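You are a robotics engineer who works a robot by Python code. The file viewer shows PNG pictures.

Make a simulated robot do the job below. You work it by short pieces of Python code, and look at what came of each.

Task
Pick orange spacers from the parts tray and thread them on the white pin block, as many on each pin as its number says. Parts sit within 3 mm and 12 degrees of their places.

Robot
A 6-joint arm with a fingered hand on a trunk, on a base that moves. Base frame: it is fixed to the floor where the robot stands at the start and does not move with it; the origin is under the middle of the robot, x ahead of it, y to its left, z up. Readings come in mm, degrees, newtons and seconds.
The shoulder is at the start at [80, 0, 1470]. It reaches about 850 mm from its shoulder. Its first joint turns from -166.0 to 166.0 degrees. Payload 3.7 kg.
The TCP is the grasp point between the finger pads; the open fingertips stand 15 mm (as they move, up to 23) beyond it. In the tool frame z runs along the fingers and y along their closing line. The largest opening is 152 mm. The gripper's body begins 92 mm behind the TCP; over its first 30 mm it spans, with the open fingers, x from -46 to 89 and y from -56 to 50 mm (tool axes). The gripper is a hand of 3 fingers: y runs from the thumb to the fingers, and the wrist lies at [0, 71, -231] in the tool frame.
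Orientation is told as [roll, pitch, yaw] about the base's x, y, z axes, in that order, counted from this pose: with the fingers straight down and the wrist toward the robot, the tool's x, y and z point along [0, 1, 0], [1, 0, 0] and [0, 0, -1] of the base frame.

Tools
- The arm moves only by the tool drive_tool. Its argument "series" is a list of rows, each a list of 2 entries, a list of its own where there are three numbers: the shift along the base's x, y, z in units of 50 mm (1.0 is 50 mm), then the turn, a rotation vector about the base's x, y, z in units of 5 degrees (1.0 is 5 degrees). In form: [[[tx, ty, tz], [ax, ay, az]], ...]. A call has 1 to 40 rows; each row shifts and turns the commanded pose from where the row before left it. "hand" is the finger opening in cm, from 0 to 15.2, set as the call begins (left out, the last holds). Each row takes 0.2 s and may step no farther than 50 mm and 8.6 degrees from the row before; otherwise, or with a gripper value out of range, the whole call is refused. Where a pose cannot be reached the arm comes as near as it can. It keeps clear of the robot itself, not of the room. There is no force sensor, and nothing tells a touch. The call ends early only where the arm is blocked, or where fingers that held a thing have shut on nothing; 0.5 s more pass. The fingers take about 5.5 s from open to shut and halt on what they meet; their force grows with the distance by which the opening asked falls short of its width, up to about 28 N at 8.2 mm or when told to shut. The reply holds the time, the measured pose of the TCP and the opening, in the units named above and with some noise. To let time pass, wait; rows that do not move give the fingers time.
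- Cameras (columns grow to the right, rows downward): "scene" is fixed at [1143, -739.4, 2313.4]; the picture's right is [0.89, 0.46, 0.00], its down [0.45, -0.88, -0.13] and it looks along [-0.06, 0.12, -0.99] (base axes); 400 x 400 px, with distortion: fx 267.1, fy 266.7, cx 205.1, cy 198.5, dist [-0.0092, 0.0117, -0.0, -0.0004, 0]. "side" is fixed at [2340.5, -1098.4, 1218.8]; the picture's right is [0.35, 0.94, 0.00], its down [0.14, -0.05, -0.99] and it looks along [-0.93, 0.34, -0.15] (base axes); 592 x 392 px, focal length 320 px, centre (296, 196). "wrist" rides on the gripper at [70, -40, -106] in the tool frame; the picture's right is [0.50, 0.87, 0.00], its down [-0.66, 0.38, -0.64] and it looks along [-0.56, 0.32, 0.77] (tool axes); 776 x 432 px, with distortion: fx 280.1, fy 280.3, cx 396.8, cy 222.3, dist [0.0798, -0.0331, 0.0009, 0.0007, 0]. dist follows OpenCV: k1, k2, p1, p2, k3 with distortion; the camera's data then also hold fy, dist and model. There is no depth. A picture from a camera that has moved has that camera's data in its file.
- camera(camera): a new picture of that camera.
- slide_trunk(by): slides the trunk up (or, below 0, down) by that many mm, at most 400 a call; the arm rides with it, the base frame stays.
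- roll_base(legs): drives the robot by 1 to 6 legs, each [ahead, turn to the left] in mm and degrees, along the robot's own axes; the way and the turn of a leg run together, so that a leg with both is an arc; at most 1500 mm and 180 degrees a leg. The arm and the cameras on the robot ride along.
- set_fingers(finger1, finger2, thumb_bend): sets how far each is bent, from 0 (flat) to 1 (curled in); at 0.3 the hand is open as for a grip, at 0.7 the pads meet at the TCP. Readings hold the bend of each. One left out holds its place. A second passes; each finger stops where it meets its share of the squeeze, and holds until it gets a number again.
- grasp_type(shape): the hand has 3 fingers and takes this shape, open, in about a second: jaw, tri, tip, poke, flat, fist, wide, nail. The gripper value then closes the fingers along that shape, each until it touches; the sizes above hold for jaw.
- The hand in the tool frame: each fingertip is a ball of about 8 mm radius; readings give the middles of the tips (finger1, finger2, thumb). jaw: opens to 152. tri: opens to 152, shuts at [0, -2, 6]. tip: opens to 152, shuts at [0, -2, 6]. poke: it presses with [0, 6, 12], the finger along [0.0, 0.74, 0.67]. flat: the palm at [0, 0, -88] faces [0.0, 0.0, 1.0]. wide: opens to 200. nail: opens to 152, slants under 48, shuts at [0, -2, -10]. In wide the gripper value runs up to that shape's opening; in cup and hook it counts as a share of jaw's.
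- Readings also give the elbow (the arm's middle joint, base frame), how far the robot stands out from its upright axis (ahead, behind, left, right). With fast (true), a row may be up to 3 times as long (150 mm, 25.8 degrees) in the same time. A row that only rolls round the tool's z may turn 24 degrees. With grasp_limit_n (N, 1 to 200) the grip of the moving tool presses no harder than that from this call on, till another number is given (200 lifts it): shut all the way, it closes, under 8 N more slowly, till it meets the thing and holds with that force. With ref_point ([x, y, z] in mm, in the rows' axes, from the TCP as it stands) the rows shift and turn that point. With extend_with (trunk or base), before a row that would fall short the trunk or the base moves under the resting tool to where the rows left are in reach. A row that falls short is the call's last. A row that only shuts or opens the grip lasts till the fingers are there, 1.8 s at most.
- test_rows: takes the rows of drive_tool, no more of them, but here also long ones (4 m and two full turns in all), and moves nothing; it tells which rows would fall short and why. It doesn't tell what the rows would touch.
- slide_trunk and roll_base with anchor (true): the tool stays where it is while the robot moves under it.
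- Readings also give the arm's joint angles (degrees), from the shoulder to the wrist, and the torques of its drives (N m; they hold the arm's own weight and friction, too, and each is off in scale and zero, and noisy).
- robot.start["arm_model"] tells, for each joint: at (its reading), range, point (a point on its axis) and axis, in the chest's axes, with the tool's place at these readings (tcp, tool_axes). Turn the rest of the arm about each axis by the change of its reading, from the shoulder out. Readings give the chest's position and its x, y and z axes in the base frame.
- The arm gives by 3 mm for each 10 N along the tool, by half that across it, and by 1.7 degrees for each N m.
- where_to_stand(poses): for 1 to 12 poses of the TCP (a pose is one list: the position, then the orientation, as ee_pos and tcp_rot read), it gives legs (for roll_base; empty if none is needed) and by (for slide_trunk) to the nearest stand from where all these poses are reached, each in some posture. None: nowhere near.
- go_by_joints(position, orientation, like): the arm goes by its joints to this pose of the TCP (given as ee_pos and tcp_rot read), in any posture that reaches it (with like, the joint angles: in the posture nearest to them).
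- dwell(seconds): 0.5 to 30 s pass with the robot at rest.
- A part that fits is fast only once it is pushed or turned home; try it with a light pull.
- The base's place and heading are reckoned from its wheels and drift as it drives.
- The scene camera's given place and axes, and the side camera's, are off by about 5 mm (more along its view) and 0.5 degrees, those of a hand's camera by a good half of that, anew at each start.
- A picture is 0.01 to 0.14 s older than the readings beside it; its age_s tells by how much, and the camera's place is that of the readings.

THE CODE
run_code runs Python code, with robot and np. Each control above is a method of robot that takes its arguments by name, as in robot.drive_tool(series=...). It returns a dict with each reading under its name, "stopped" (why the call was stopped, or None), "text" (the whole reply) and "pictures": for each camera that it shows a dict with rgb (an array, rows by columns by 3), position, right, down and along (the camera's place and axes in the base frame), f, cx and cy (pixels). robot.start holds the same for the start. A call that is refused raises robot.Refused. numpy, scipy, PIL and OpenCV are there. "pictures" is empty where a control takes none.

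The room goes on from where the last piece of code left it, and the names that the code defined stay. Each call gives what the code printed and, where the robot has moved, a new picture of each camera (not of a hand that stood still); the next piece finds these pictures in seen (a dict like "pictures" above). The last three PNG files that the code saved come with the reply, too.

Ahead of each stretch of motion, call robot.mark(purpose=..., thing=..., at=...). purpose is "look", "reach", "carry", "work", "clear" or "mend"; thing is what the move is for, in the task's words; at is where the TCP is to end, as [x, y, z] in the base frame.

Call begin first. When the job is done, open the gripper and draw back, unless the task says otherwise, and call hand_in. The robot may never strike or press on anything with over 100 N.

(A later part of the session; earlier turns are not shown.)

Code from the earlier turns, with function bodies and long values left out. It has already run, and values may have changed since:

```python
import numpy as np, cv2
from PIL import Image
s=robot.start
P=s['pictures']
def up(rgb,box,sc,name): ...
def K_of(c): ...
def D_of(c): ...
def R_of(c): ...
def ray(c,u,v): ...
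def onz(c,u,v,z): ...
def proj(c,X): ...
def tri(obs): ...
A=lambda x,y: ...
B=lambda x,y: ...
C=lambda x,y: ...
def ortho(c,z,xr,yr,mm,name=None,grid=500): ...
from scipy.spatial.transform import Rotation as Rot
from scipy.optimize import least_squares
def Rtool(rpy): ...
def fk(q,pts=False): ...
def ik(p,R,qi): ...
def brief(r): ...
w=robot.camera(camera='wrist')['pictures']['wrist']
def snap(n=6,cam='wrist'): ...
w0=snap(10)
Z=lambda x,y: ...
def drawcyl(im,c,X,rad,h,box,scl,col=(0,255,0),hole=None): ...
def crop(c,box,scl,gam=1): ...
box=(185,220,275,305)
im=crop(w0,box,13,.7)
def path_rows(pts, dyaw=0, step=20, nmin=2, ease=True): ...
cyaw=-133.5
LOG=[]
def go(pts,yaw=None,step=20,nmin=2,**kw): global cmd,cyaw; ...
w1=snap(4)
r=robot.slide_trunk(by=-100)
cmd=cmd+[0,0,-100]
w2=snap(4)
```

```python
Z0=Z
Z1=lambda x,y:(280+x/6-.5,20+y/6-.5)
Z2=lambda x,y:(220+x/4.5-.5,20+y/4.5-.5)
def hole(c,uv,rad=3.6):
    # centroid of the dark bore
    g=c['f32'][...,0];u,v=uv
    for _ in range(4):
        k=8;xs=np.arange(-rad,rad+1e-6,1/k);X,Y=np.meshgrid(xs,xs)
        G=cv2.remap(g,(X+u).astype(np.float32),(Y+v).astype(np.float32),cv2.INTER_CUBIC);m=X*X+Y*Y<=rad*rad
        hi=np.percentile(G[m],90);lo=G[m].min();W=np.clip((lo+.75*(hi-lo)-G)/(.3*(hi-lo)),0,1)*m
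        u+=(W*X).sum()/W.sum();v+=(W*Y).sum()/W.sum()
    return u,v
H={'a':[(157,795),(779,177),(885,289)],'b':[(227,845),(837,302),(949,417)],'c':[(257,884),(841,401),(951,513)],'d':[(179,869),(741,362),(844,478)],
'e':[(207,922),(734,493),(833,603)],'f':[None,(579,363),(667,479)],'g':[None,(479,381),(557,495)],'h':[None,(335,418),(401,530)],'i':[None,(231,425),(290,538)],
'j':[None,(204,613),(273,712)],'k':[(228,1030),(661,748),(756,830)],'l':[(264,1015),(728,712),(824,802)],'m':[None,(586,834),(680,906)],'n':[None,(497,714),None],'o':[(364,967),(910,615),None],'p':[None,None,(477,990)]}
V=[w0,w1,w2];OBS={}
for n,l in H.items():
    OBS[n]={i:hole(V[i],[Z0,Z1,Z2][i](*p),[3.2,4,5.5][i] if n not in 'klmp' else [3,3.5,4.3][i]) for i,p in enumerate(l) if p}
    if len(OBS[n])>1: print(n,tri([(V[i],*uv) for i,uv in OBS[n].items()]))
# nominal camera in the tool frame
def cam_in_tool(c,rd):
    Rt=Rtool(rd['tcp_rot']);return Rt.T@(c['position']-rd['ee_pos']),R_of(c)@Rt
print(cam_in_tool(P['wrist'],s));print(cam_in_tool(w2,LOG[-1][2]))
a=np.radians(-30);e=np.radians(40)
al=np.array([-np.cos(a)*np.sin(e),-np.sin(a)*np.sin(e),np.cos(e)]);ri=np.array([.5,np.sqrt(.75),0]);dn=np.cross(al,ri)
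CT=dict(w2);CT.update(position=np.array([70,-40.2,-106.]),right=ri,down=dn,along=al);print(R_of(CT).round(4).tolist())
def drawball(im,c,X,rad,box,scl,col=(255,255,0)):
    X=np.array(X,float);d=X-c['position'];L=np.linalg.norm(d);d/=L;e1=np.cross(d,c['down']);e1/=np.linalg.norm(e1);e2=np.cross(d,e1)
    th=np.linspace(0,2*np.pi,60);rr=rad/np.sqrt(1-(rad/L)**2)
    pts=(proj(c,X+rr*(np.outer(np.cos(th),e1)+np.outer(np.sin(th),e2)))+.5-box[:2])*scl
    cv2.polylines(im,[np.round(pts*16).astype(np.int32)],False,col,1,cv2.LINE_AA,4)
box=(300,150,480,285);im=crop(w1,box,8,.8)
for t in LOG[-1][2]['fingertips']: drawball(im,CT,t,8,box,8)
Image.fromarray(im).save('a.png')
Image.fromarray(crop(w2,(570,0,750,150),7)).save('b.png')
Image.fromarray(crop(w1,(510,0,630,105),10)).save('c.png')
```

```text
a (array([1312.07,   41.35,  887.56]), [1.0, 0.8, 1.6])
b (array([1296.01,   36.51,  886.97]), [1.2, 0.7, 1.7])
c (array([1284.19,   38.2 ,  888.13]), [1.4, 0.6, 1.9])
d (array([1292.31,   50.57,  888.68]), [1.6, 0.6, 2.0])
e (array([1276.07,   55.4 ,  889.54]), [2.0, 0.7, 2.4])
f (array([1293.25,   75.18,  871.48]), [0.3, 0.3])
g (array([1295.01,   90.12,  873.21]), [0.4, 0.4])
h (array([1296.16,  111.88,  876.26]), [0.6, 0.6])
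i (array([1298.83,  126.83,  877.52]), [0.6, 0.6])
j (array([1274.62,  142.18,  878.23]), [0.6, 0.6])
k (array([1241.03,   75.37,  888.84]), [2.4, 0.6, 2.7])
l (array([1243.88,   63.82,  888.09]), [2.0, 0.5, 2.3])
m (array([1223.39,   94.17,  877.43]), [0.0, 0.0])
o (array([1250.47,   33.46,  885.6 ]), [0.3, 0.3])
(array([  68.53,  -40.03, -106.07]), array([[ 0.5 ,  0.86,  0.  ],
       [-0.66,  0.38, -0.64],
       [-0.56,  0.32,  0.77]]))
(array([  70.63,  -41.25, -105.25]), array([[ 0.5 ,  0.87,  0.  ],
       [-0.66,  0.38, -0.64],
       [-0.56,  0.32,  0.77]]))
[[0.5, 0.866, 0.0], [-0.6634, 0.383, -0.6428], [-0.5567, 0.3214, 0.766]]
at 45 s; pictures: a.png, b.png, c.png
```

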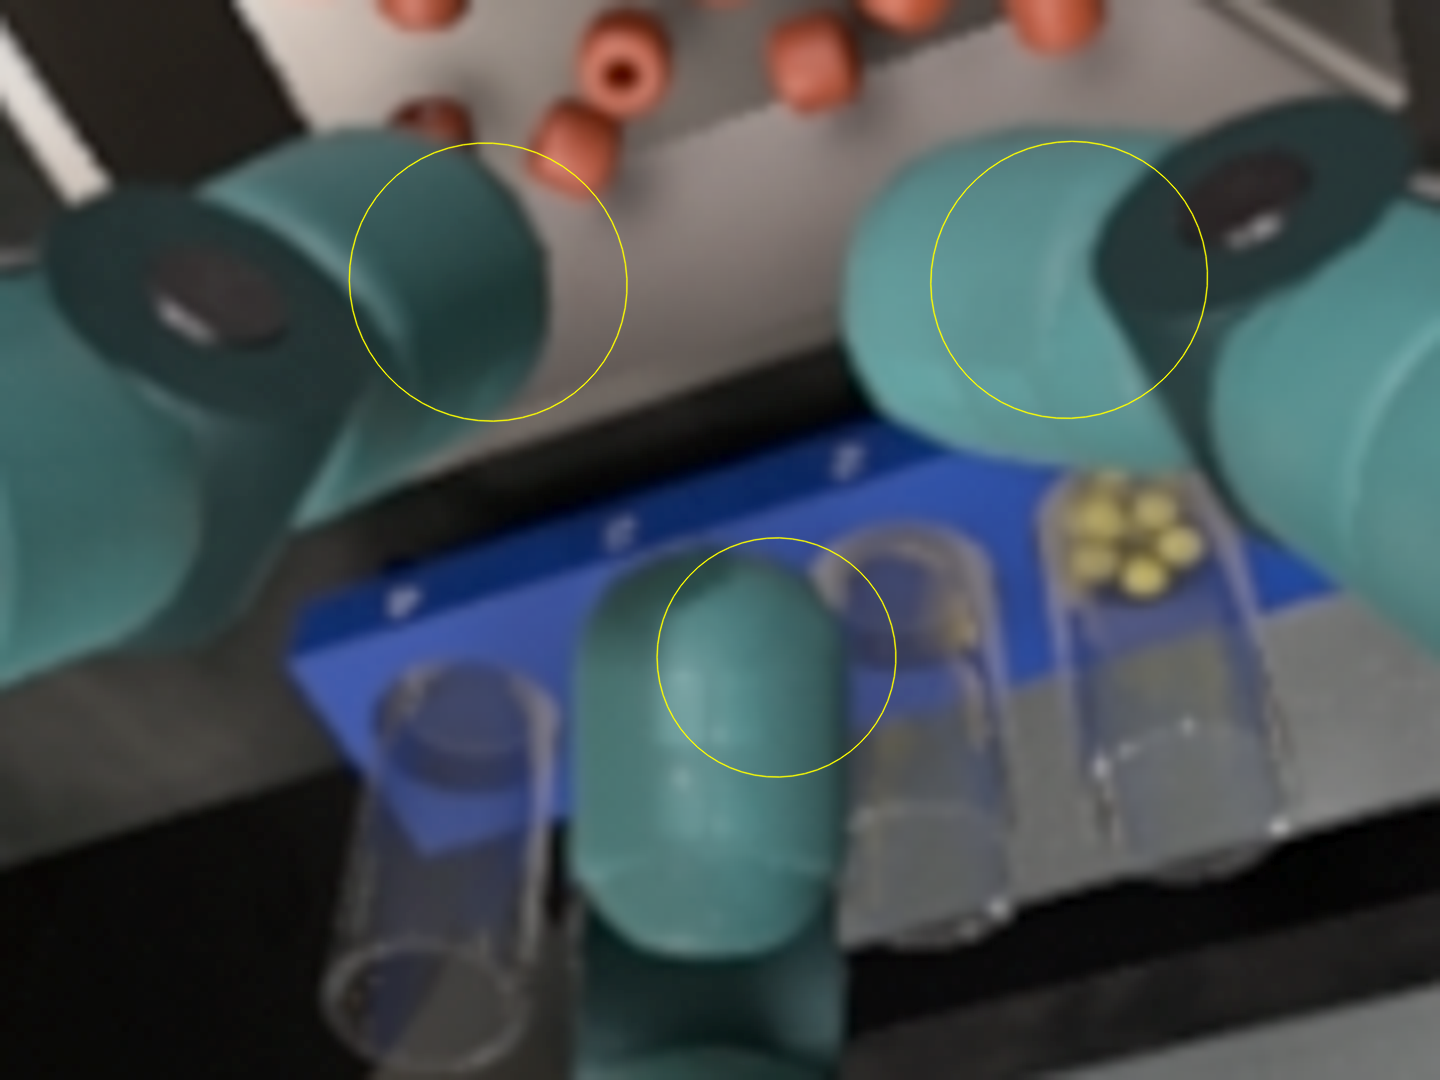

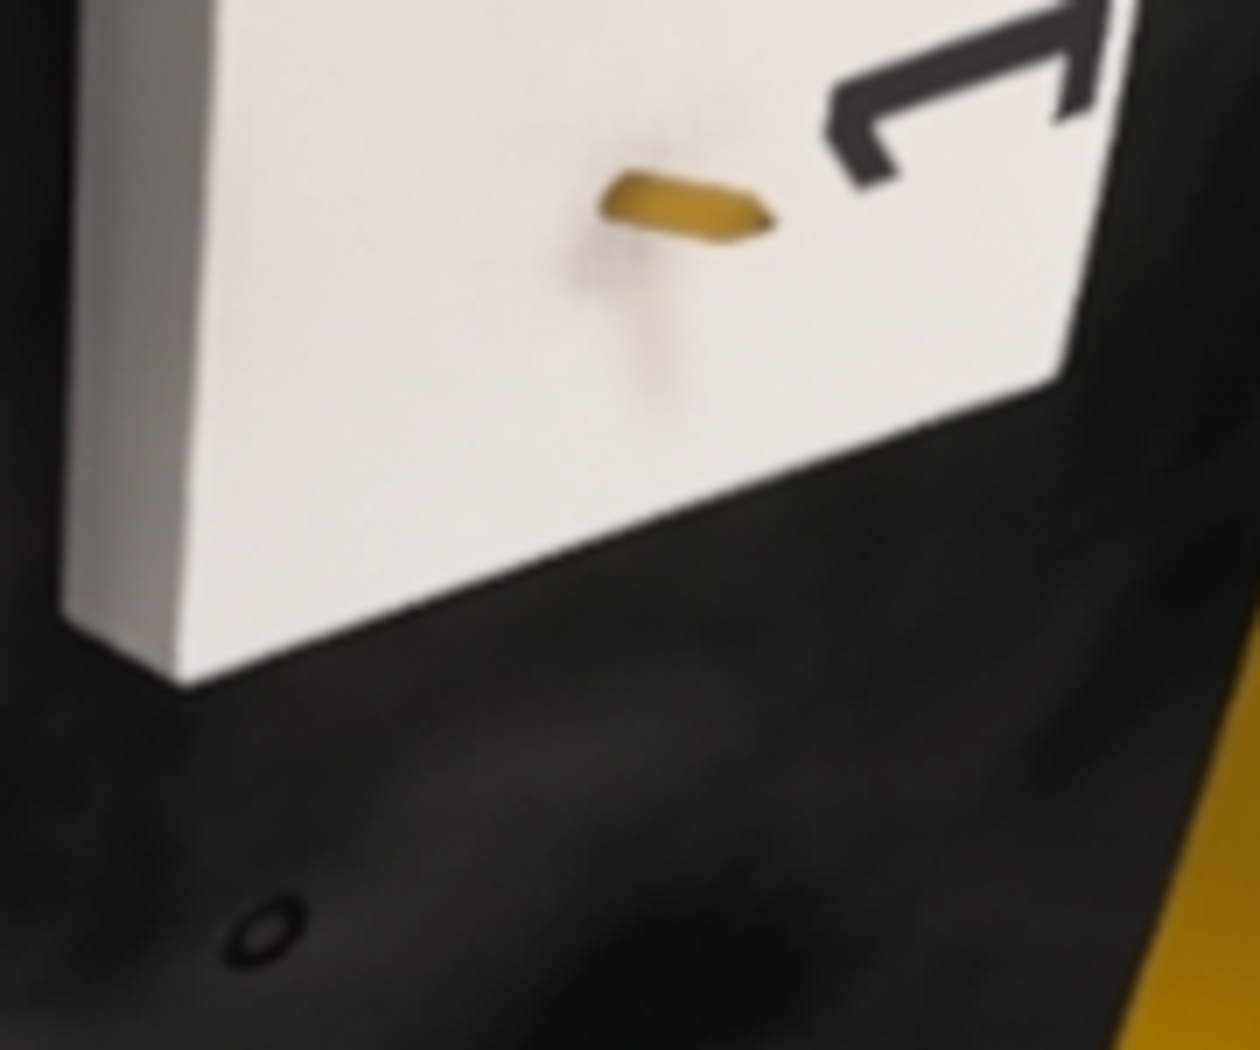

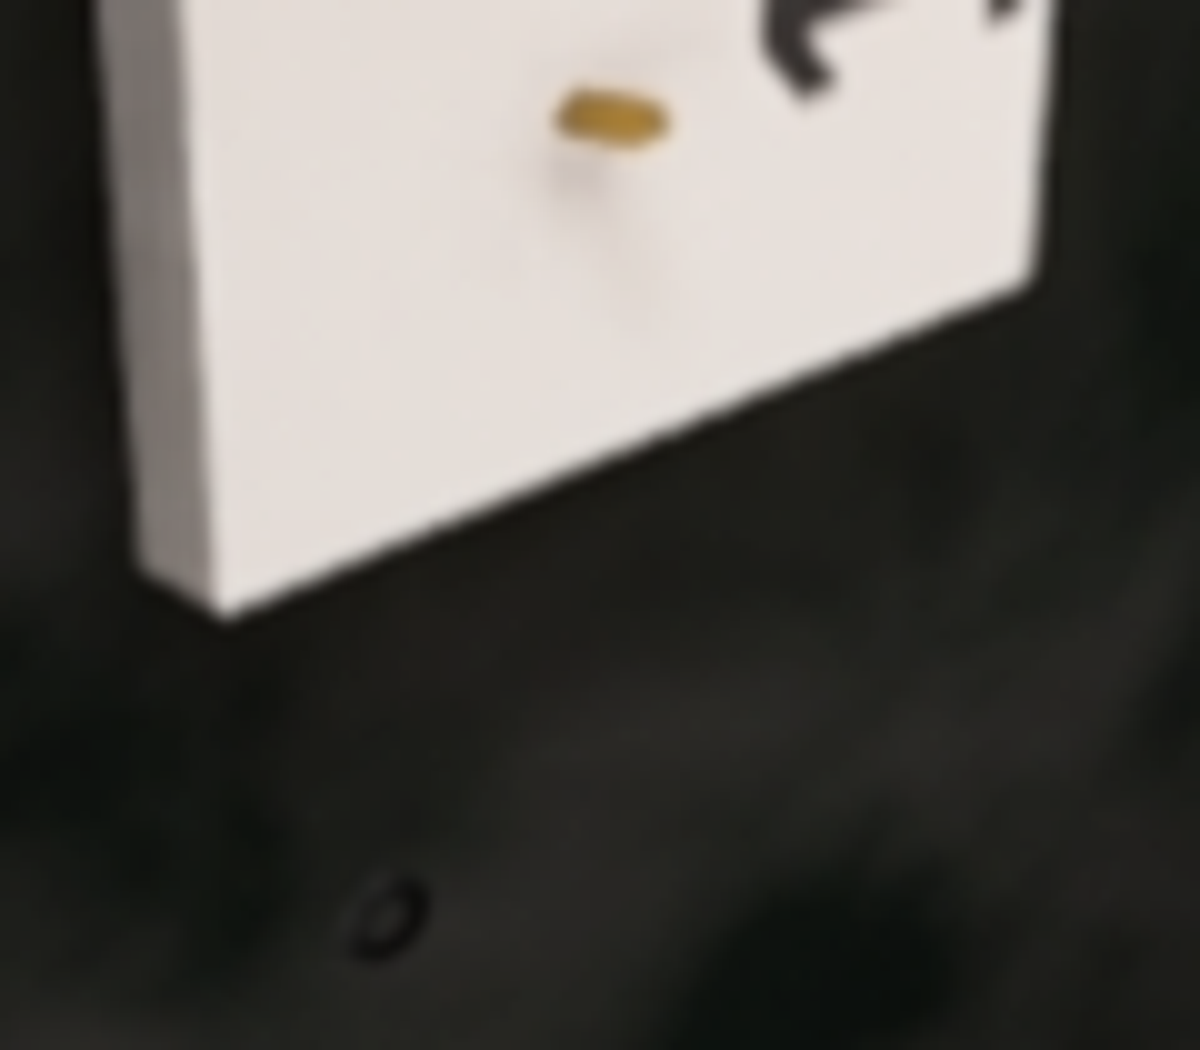

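```python
ims=[]
for box in [(120,75,240,165),(530,75,650,165)]:
    im=crop(w,box,6,.7)
    for t in s['fingertips']: drawball(im,CT,t,8,box,6)
    ims.append(im)
ims2=[]
for box in [(80,160,200,250),(555,160,675,250)]: ims2.append(crop(w,box,6,.7))
Image.fromarray(np.vstack([np.hstack(ims),np.hstack(ims2)])).save('a.png')
box=(340,275,440,410);im=crop(w,box,8,.7)
for t in s['fingertips']: drawball(im,CT,t,8,box,8)
Image.fromarray(im).save('b.png')
Image.fromarray(crop(w0,(270,180,370,260),12,.8)).save('c.png')
```

```text
at 45 s; pictures: a.png, b.png, c.png
```

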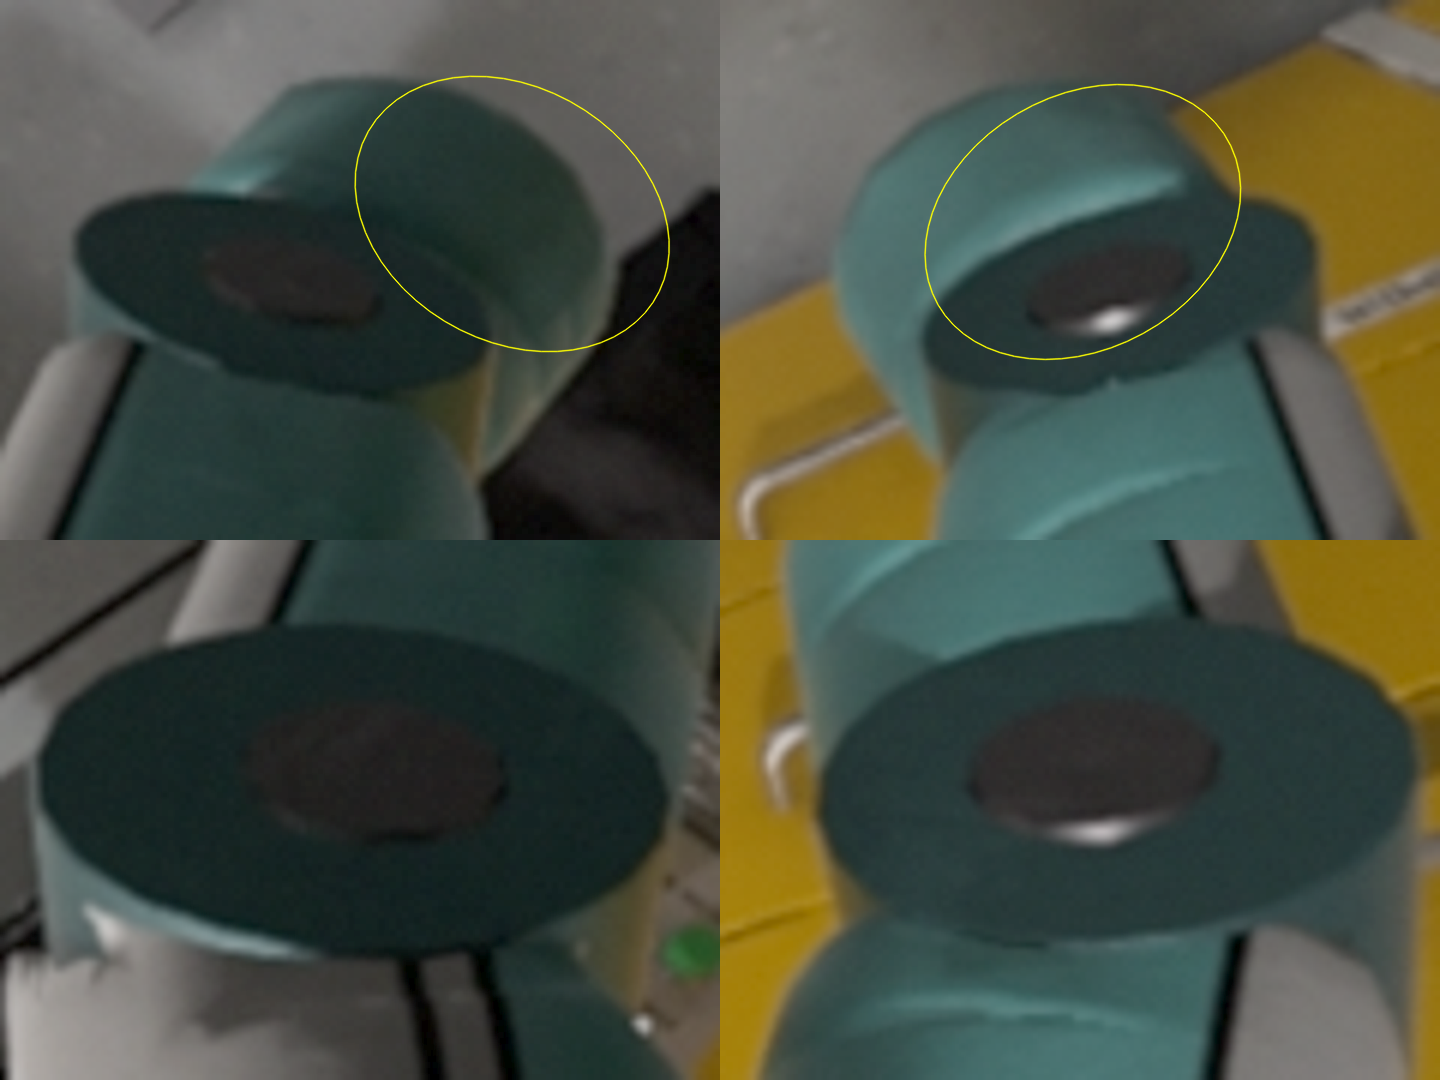

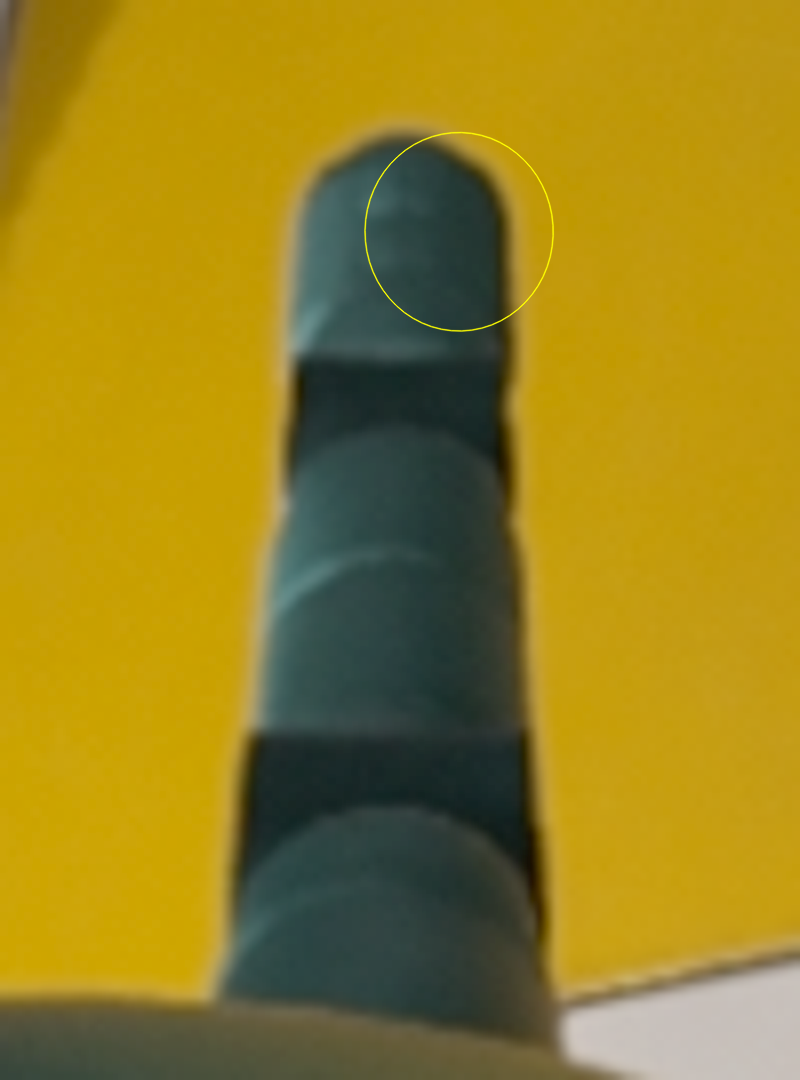

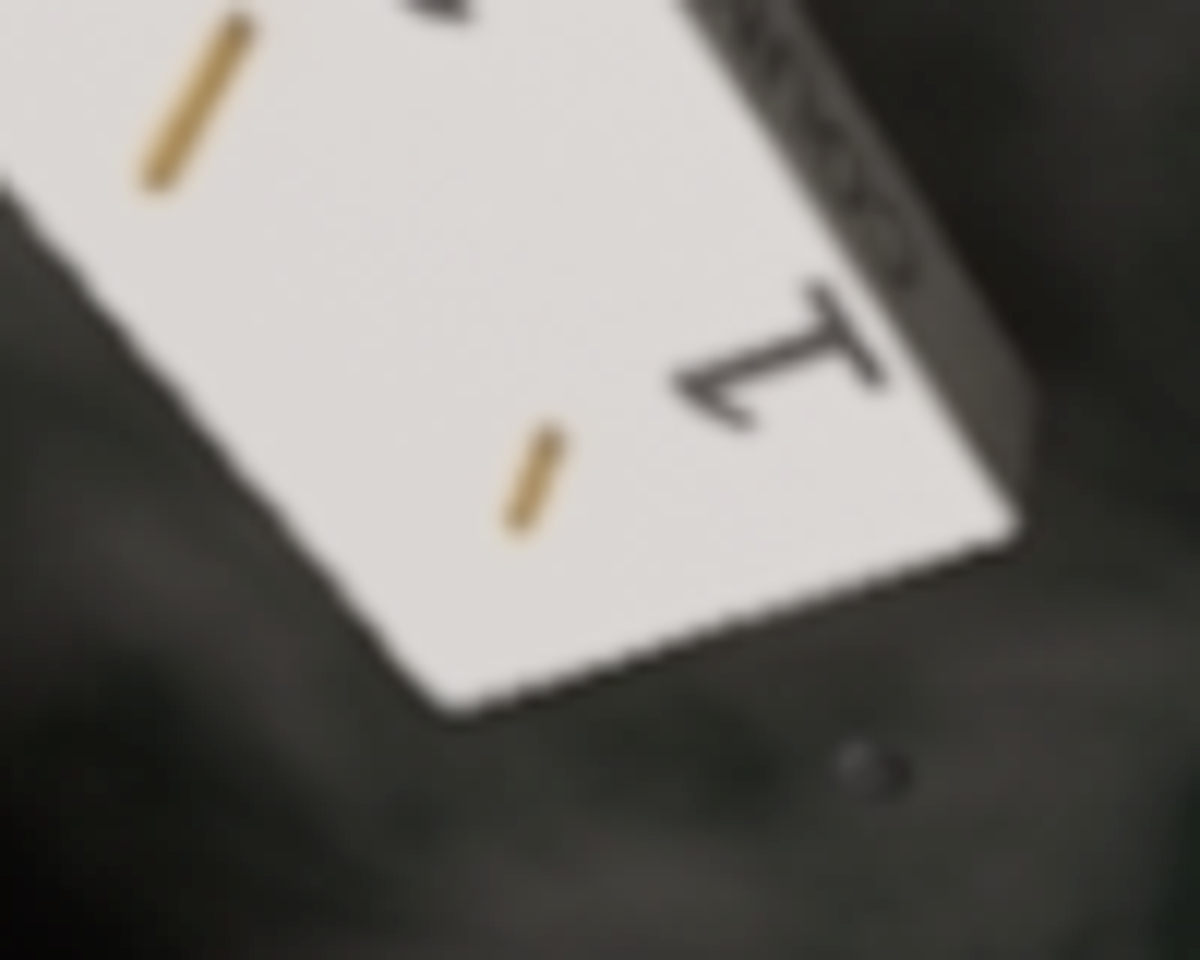

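```python
def px(org,scl,L): return [(org[0]+x/scl-.5,org[1]+y/scl-.5) for x,y in L]
fo=np.array(s['fingertips']);fc=np.array(LOG[-1][2]['fingertips'])
SIL=[(fo[2],px((120,75),6,[(400,78),(470,98),(530,140),(575,185),(603,245)])),
(fo[0],px((530-120,75),6,[(1040,82),(970,98),(910,140),(865,185),(838,255)])),
(fo[1],px((340,275),8,[(403,132),(330,165),(303,220),(480,168),(505,220)])),
(fc[2],px((300,150),8,[(400,128),(460,148),(510,198),(545,258),(549,300)])),
(fc[0],px((300,150),8,[(980,130),(920,152),(870,205),(845,280)])),
(fc[1],px((300,150),8,[(710,546),(640,568),(590,630),(790,568),(835,625)]))]
SYM=[(px((120,75),6,[(290,283)])[0],px((530,75),6,[(390,288)])[0]),(px((80,160),6,[(375,233)])[0],px((555,160),6,[(375,231)])[0])]
def add(n,l):
    OBS.setdefault(n,{})
    for i,(org,scl,p) in l.items(): OBS[n][i]=px(org,scl,[p])[0]
o0,o1,o2=(270,180),(510,0),(570,0)
add('Bfl',{0:(o0,12,(452,718)),1:(o1,10,(222,627)),2:(o2,7,(181,692))})
add('Bnl',{0:(o0,12,(1024,530)),1:(o1,10,(1034,279)),2:(o2,7,(1059,376))})
add('Bone',{0:(o0,12,(742,428)),1:(o1,10,(818,90)),2:(o2,7,(880,183))})
add('screw',{0:(o0,12,(868,768)),1:(o1,10,(390,919)),2:(o2,7,(264,933))})
add('tip1',{1:(o1,10,(668,126)),2:(o2,7,(777,222))})
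VP=[(np.array([1385.5,-187.8,998.8]),-133.55),(np.array([1275,60,1040.]),-133.55),(np.array([1275,60,940.]),-133.55)]
K=K_of(w0);D=D_of(w0)
def und(uv): return cv2.undistortPointsIter(np.array(uv,float).reshape(-1,1,2),K,D,None,None,(3,50,1e-9))[:,0]
Rc0=R_of(CT).T;tc0=CT['position'].copy()
def he(x): return tc0+Rc0@x[:3],Rc0@Rot.from_rotvec(np.radians(x[3:6])).as_matrix()
def vpose(vp,d): return vp[0]+d[:3],Rot.from_rotvec(np.radians(d[3:6])).as_matrix()@Rtool([0,0,vp[1]])
def mkcam(c,p,R,hx):
    tc,Rc=he(hx);c=dict(c);M=R@Rc;c.update(position=p+R@tc,right=M[:,0],down=M[:,1],along=M[:,2],tcp=p,Rt=R);return c
def BA(verbose=True):
    global HX,PT,CAM,ZS,ZB,CTOOL
    names=[n for n in OBS if len(OBS[n])>1 or len(n)==1 or n[0]=='B'];nv=len(VP)
    X0=[]
    for n in names:
        i,uv=list(OBS[n].items())[-1];X0.append(onz(V[i],*uv,880))
    oi=np.array([(k,i) for k,n in enumerate(names) for i in OBS[n]]);ou=und([OBS[n][i] for n in names for i in OBS[n]])
    sil=[(c,np.c_[und(p),np.ones(len(p))]) for c,p in SIL];sym=[np.c_[und(p),np.ones(2)] for p in SYM]
    isS=np.array([len(n)==1 for n in names]);isB=np.array([n[0]=='B' for n in names])
    def f(x):
        hx=x[:6];rb,zs,zb=x[6:9];dv=x[9:9+6*nv].reshape(-1,6);X=x[9+6*nv:].reshape(-1,3)
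        tc,Rc=he(hx);Cp=[];Cr=[]
        for i in range(nv):
            p,R=vpose(VP[i],dv[i]);Cp.append(p+R@tc);Cr.append(R@Rc)
        Cp=np.array(Cp);Cr=np.array(Cr)
        Y=np.einsum('nij,ni->nj',Cr[oi[:,1]],X[oi[:,0]]-Cp[oi[:,1]])
        res=[((Y[:,:2]/Y[:,2:]-ou)*280/.3).ravel(),hx[:3]/3,hx[3:]/.3,(dv[:,:3]/.5).ravel(),(dv[:,3:]/.1).ravel(),(X[isS,2]-zs)/.3,(X[isB,2]-zb)/.2]
        for c,d in sil:
            d=d@Rc.T;d=d/np.linalg.norm(d,axis=1)[:,None];res.append((np.linalg.norm(np.cross(d,c-tc),axis=1)-rb)/.5)
        for d in sym:
            d=d@Rc.T;M=np.eye(3)-2*np.outer(ri,ri);n=np.cross(d[0],M@d[1]);res.append([(tc-M@tc)@n/np.linalg.norm(n)/.25])
        return np.concatenate(res)
    r=least_squares(f,np.r_[np.zeros(6),8,880,870,np.zeros(6*nv),np.ravel(X0)],loss='soft_l1',f_scale=2);x=r.x
    sd_=np.sqrt(np.diag(np.linalg.inv(r.jac.T@r.jac)))
    HX=x[:6];ZS,ZB=x[7:9];dv=x[9:9+6*nv].reshape(-1,6);PT=dict(zip(names,x[9+6*nv:].reshape(-1,3)))
    CAM=[mkcam(V[i],*vpose(VP[i],dv[i]),HX) for i in range(nv)];CTOOL=mkcam(V[-1],np.zeros(3),np.eye(3),HX)
    e=r.fun[:2*len(oi)].reshape(-1,2)*.3
    if verbose:
        print('he',x[:9],'\nsd',sd_[:9],'\nviews\n',dv,'\nrms px',e.std(),[(names[k],int(i),q) for (k,i),q in zip(oi,e) if np.abs(q).max()>.8])
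BA()
for n in PT: print(n,PT[n])
ortho(CAM[1],ZS-4,(1170,1360),(-10,190),.17,'a.png',grid=20);
ortho(CAM[2],ZS-10,(1170,1360),(-10,190),.17,'b.png',grid=20);
box=(320,60,450,170);im=crop(w2,box,10,.8)
for n in 'abcdefg': drawcyl(im,CAM[2],PT[n],6,10,box,10,hole=2.5)
Image.fromarray(im).save('c.png')
```

```text
he [  4.07  -0.52   0.27   0.01   0.24   0.13   8.47 884.34 872.08] 
sd [0.48 0.55 0.55 0.16 0.17 0.08 0.24 1.16 0.97] 
views
 [[ 0.2  -0.01 -0.11 -0.2  -0.01 -0.22]
 [-0.05 -0.06 -0.2   0.03 -0.01  0.05]
 [-0.15  0.07  0.32  0.06  0.    0.08]] 
rms px 0.2390270168904014 [('e', 0, array([ 0.17, -0.96])), ('o', 0, array([-0.22,  1.14])), ('screw', 0, array([0.35, 0.84]))]
a [1310.52   35.81  884.13]
b [1294.4    30.81  884.05]
c [1282.26   32.55  884.49]
d [1290.34   45.25  884.46]
e [1273.71   50.23  884.69]
f [1295.44   67.44  884.35]
g [1296.59   81.86  884.34]
h [1296.8   103.44  884.35]
i [1299.    118.3   884.34]
j [1275.26  133.35  884.33]
k [1238.32   70.3   884.49]
l [1241.42   58.44  884.46]
m [1226.05   86.36  884.36]
n [1249.86   94.58  884.34]
o [1249.81   27.16  883.9 ]
p [1216.35  126.35  884.34]
Bfl [1274.32  -62.54  872.02]
Bnl [1283.3  -121.63  871.94]
Bone [1300.23 -102.9   872.32]
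screw [1238.33  -87.38  850.73]
tip1 [1303.62  -85.23  887.2 ]
at 45 s; pictures: a.png, b.png, c.png
```

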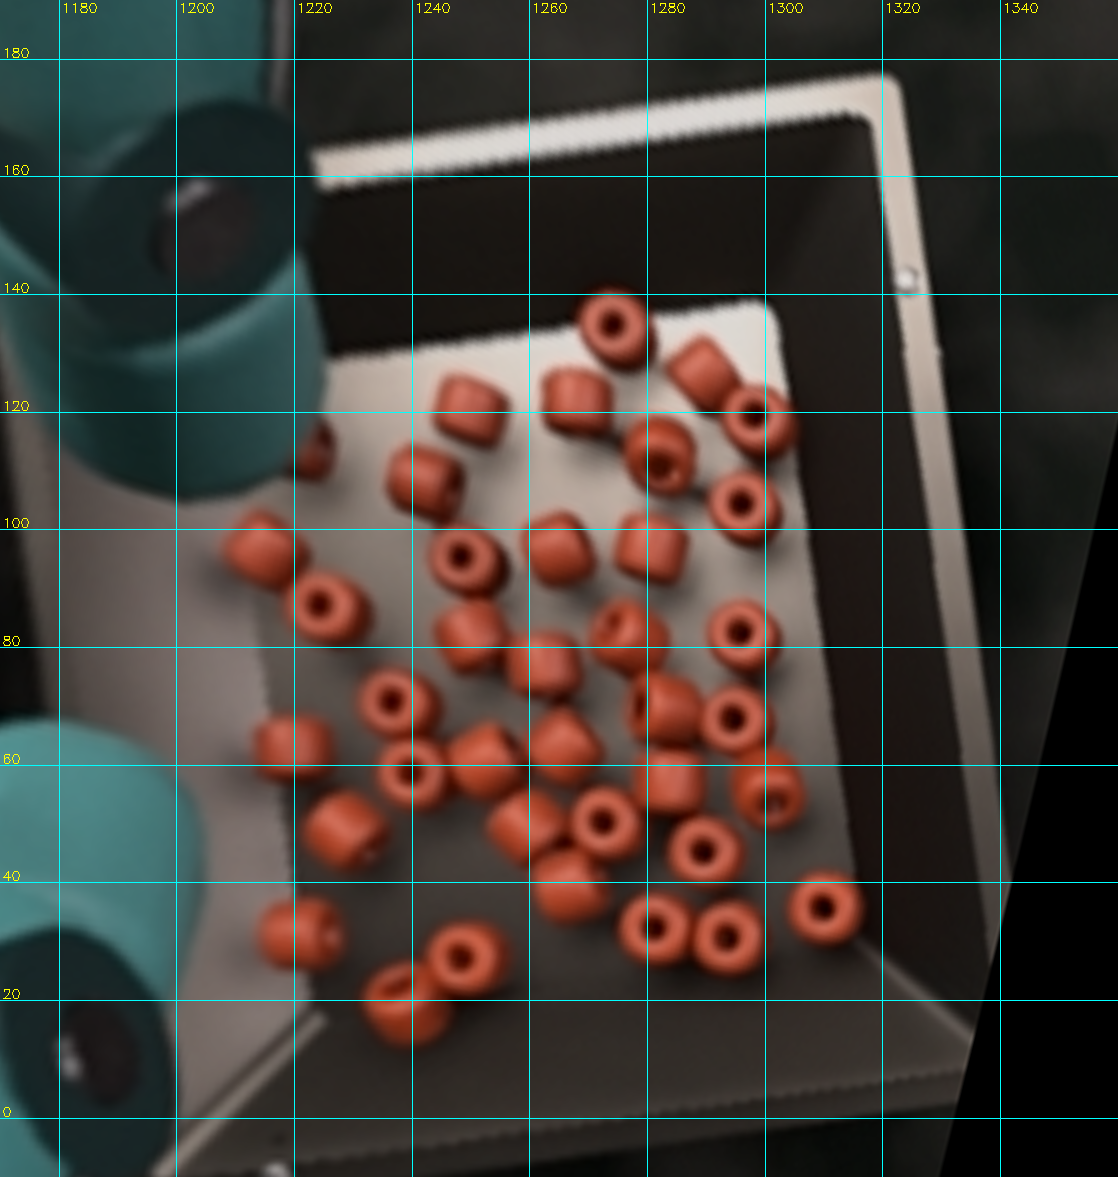

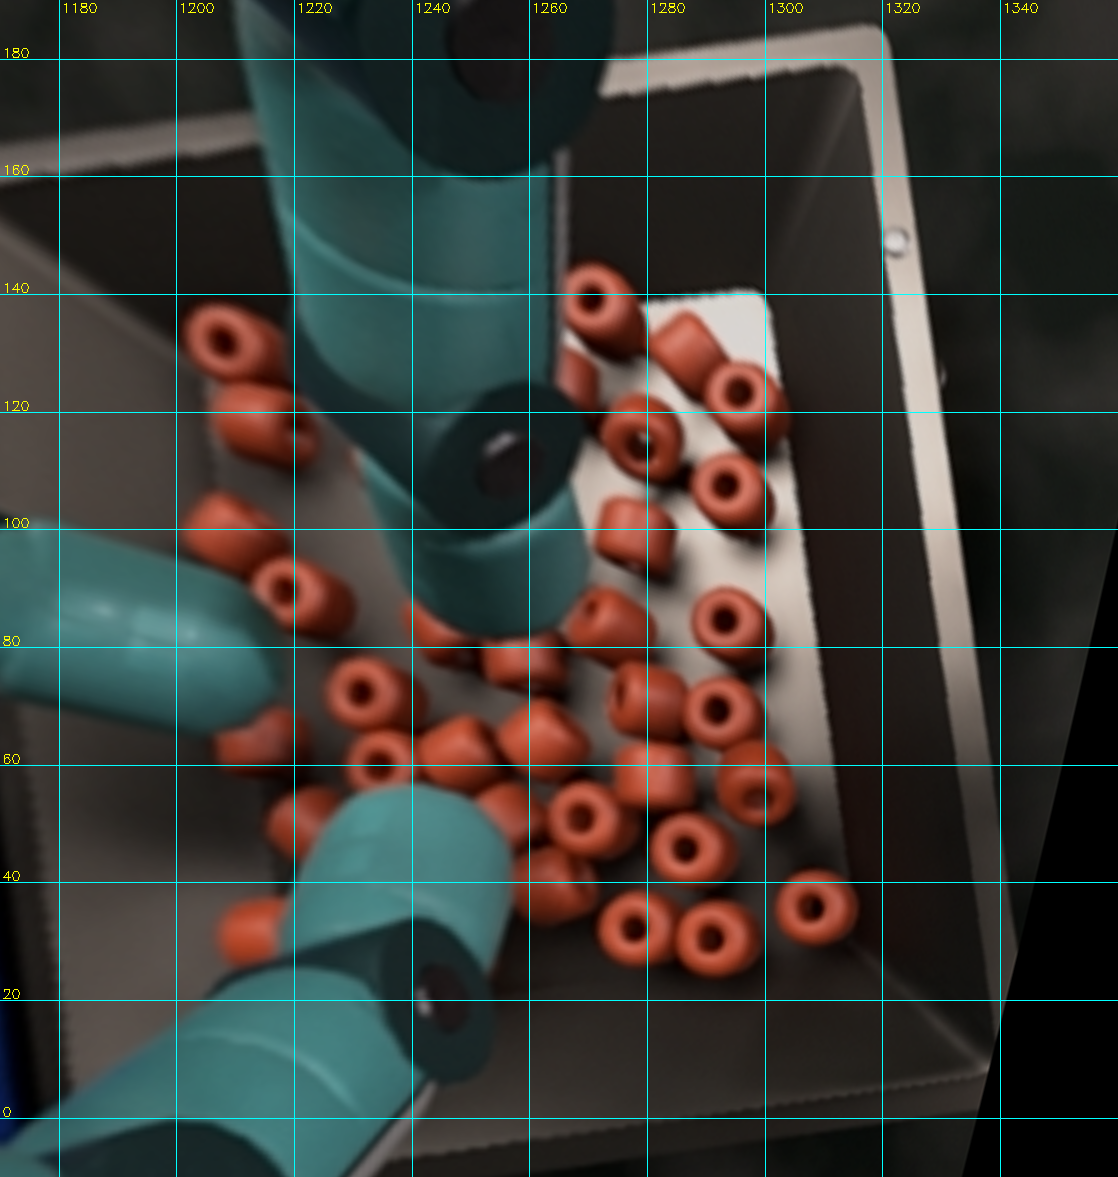

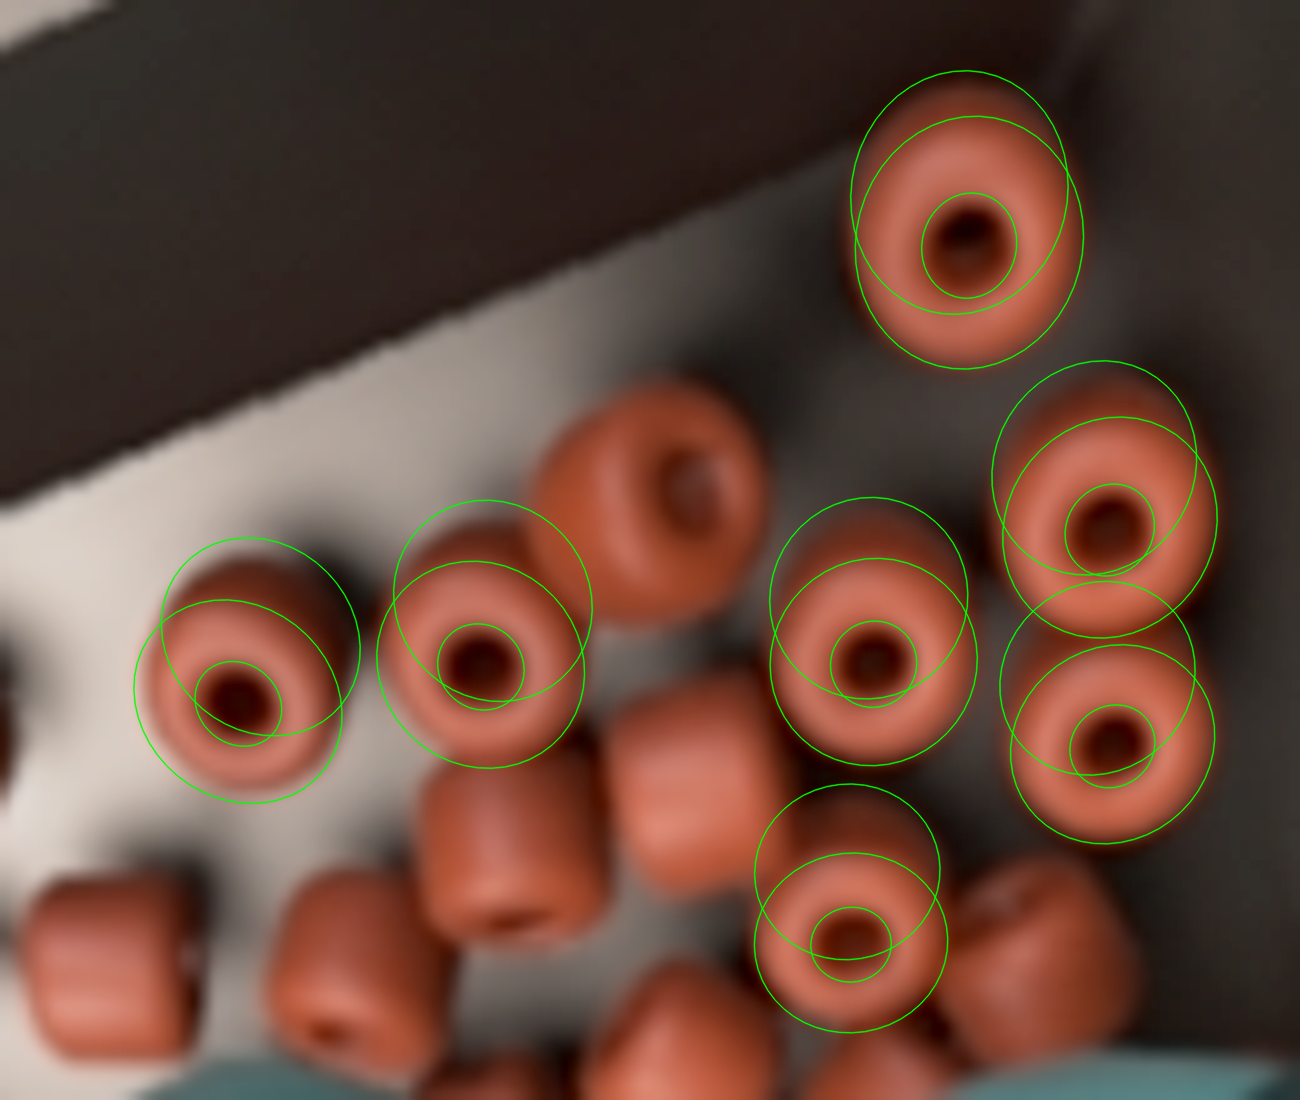

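```python
print('floor corner',tri([(CAM[1],*Z1(103,447)),(CAM[2],*Z2(164,541))]))
print('rim corner',tri([(CAM[1],242.3,77.5),(CAM[2],167.5,123.5)]))
LY=np.array([(703,372),(578,401),(472,410),(660,456),(426,482),(558,549),(651,548),(265,549),(296,445),(470,637),(543,666),(628,637),(664,708),(563,746),(483,761),(668,779),(767,787),(527,826),(570,886),(346,830),(293,748),(301,934),(406,1004)])*[.17,-.17]+[1170,190]
ST={n:PT[n][:2].copy() for n in PT if len(n)==1}
FL=np.array([(1222,17),(1316,30),(1300,141),(1204,128.)])
def inside(p):
    d=[]
    for i in range(4):
        e=FL[(i+1)%4]-FL[i];e/=np.linalg.norm(e);d.append(e[0]*(p[1]-FL[i][1])-e[1]*(p[0]-FL[i][0]))
    return min(d)
def clear(n,yaw,ST,LY,rho=15.5,off=(0,0)):
    O=np.vstack([LY]+[v for k,v in ST.items() if k!=n]);cs=[];ws=[]
    for a in(60,-60,180):
        b=ST[n]+off+rho*np.array([np.cos(np.radians(yaw+a)),np.sin(np.radians(yaw+a))])
        cs.append(np.linalg.norm(O-b,axis=1).min()-14.3);ws.append((inside(b)-2.4)*.55+1)
    return np.array(cs),np.array(ws)
def rank(ST,LY,lo=-200,hi=-80):
    out=[]
    for n in ST:
        b=max(((min(np.r_[clear(n,y,ST,LY)]),y) for y in range(lo,hi,2)));out.append((b[0],n,b[1]))
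    for sc_,n,y in sorted(out,reverse=True): print(n,ST[n],y,round(sc_,1),clear(n,y,ST,LY))
rank(ST,LY)
```

```text
floor corner (array([1297.85,  142.75,  869.88]), [0.0, 0.0])
rim corner (array([1322.5 ,  172.2 ,  889.04]), [0.1, 0.1])
m [1226.05   86.36] -84 -4.5 (array([-4.47,  1.43, -3.62]), array([15.12,  0.37,  8.46]))
o [1249.81   27.16] -120 -5.2 (array([ 5.07, -5.15, -5.08]), array([-4.78,  4.29,  9.85]))
h [1296.8   103.44] -184 -5.3 (array([-4.57, -5.26,  6.43]), array([10.1 ,  6.98, -3.96]))
n [1249.86   94.58] -94 -5.6 (array([-5.16, -4.32, -5.55]), array([24.3 , 13.47, 12.93]))
p [1216.35  126.35] -168 -5.6 (array([-5.12, 13.25,  4.6 ]), array([ 2.34, -5.55,  0.85]))
l [1241.42   58.44] -114 -5.9 (array([-4.52, -5.9 , -4.93]), array([13.28,  5.36, 18.54]))
j [1275.26  133.35] -148 -5.9 (array([-5.94,  5.65,  0.55]), array([10.5 , -2.95, -1.48]))
a [1310.52   35.81] -160 -6.1 (array([ 2.6 , -5.98, 14.64]), array([-4.85,  7.89, -6.14]))
i [1299.   118.3] -194 -6.3 (array([-6.25, -6.02,  6.21]), array([ 8.74,  3.16, -5.88]))
f [1295.44   67.44] -170 -6.7 (array([-6.67, -5.26,  3.02]), array([11.97, 12.43, -0.58]))
d [1290.34   45.25] -96 -6.7 (array([-6.65, -5.48, -6.68]), array([ 4.01,  7.55, 10.36]))
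k [1238.32   70.3 ] -190 -7.2 (array([-4.76, -7.18, -7.16]), array([ 6.78, 11.63, 21.28]))
b [1294.4    30.81] -102 -7.3 (array([ 1.75, -7.27, -6.98]), array([-4.77,  0.25,  8.43]))
c [1282.26   32.55] -96 -7.3 (array([-6.92, -1.11, -7.29]), array([-2.3 ,  1.24, 11.89]))
g [1296.59   81.86] -102 -7.4 (array([-1.  , -7.41, -7.21]), array([ 0.72, 14.58,  3.23]))
e [1273.71   50.23] -96 -8.6 (array([-8.49, -8.64, -5.76]), array([ 7.98, 11.52, 19.02]))
at 45 s; pictures: none, as the robot has not moved
```

```python
def panel(X,half=12,scl=12,views=None,gam=.7):
    row=[]
    for i in (views or range(len(CAM))):
        u,v=proj(CAM[i],X)[0];u0,v0=int(round(u))-half,int(round(v))-half
        im=crop(CAM[i],(u0,v0,u0+2*half,v0+2*half),scl,gam).copy()
        cv2.circle(im,(int((u+.5-u0)*scl),int((v+.5-v0)*scl)),3,(0,255,0),-1);cv2.putText(im,'%d:%d,%d'%(i,u0,v0),(2,12),0,.45,(255,255,0),1);row.append(im)
    return np.hstack(row)
pts=[onz(CAM[2],220,105,889),onz(CAM[1],473.5,144,889),onz(CAM[1],475,163,889),onz(CAM[2],706,214,850),onz(CAM[1],445,144,872)]
Image.fromarray(np.vstack([panel(p) for p in pts])).save('a.png')
box=(185,220,275,305);im=crop(w0,box,13,.7)
for n in 'abcdeklo':
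    drawcyl(im,CAM[0],PT[n],5.5,10,box,13,hole=2.2);u,v=OBS[n][0];cv2.circle(im,(int((u+.5-185)*13),int((v+.5-220)*13)),3,(0,0,255),-1)
Image.fromarray(im).save('b.png')
```

```text
at 45 s; pictures: a.png, b.png
```

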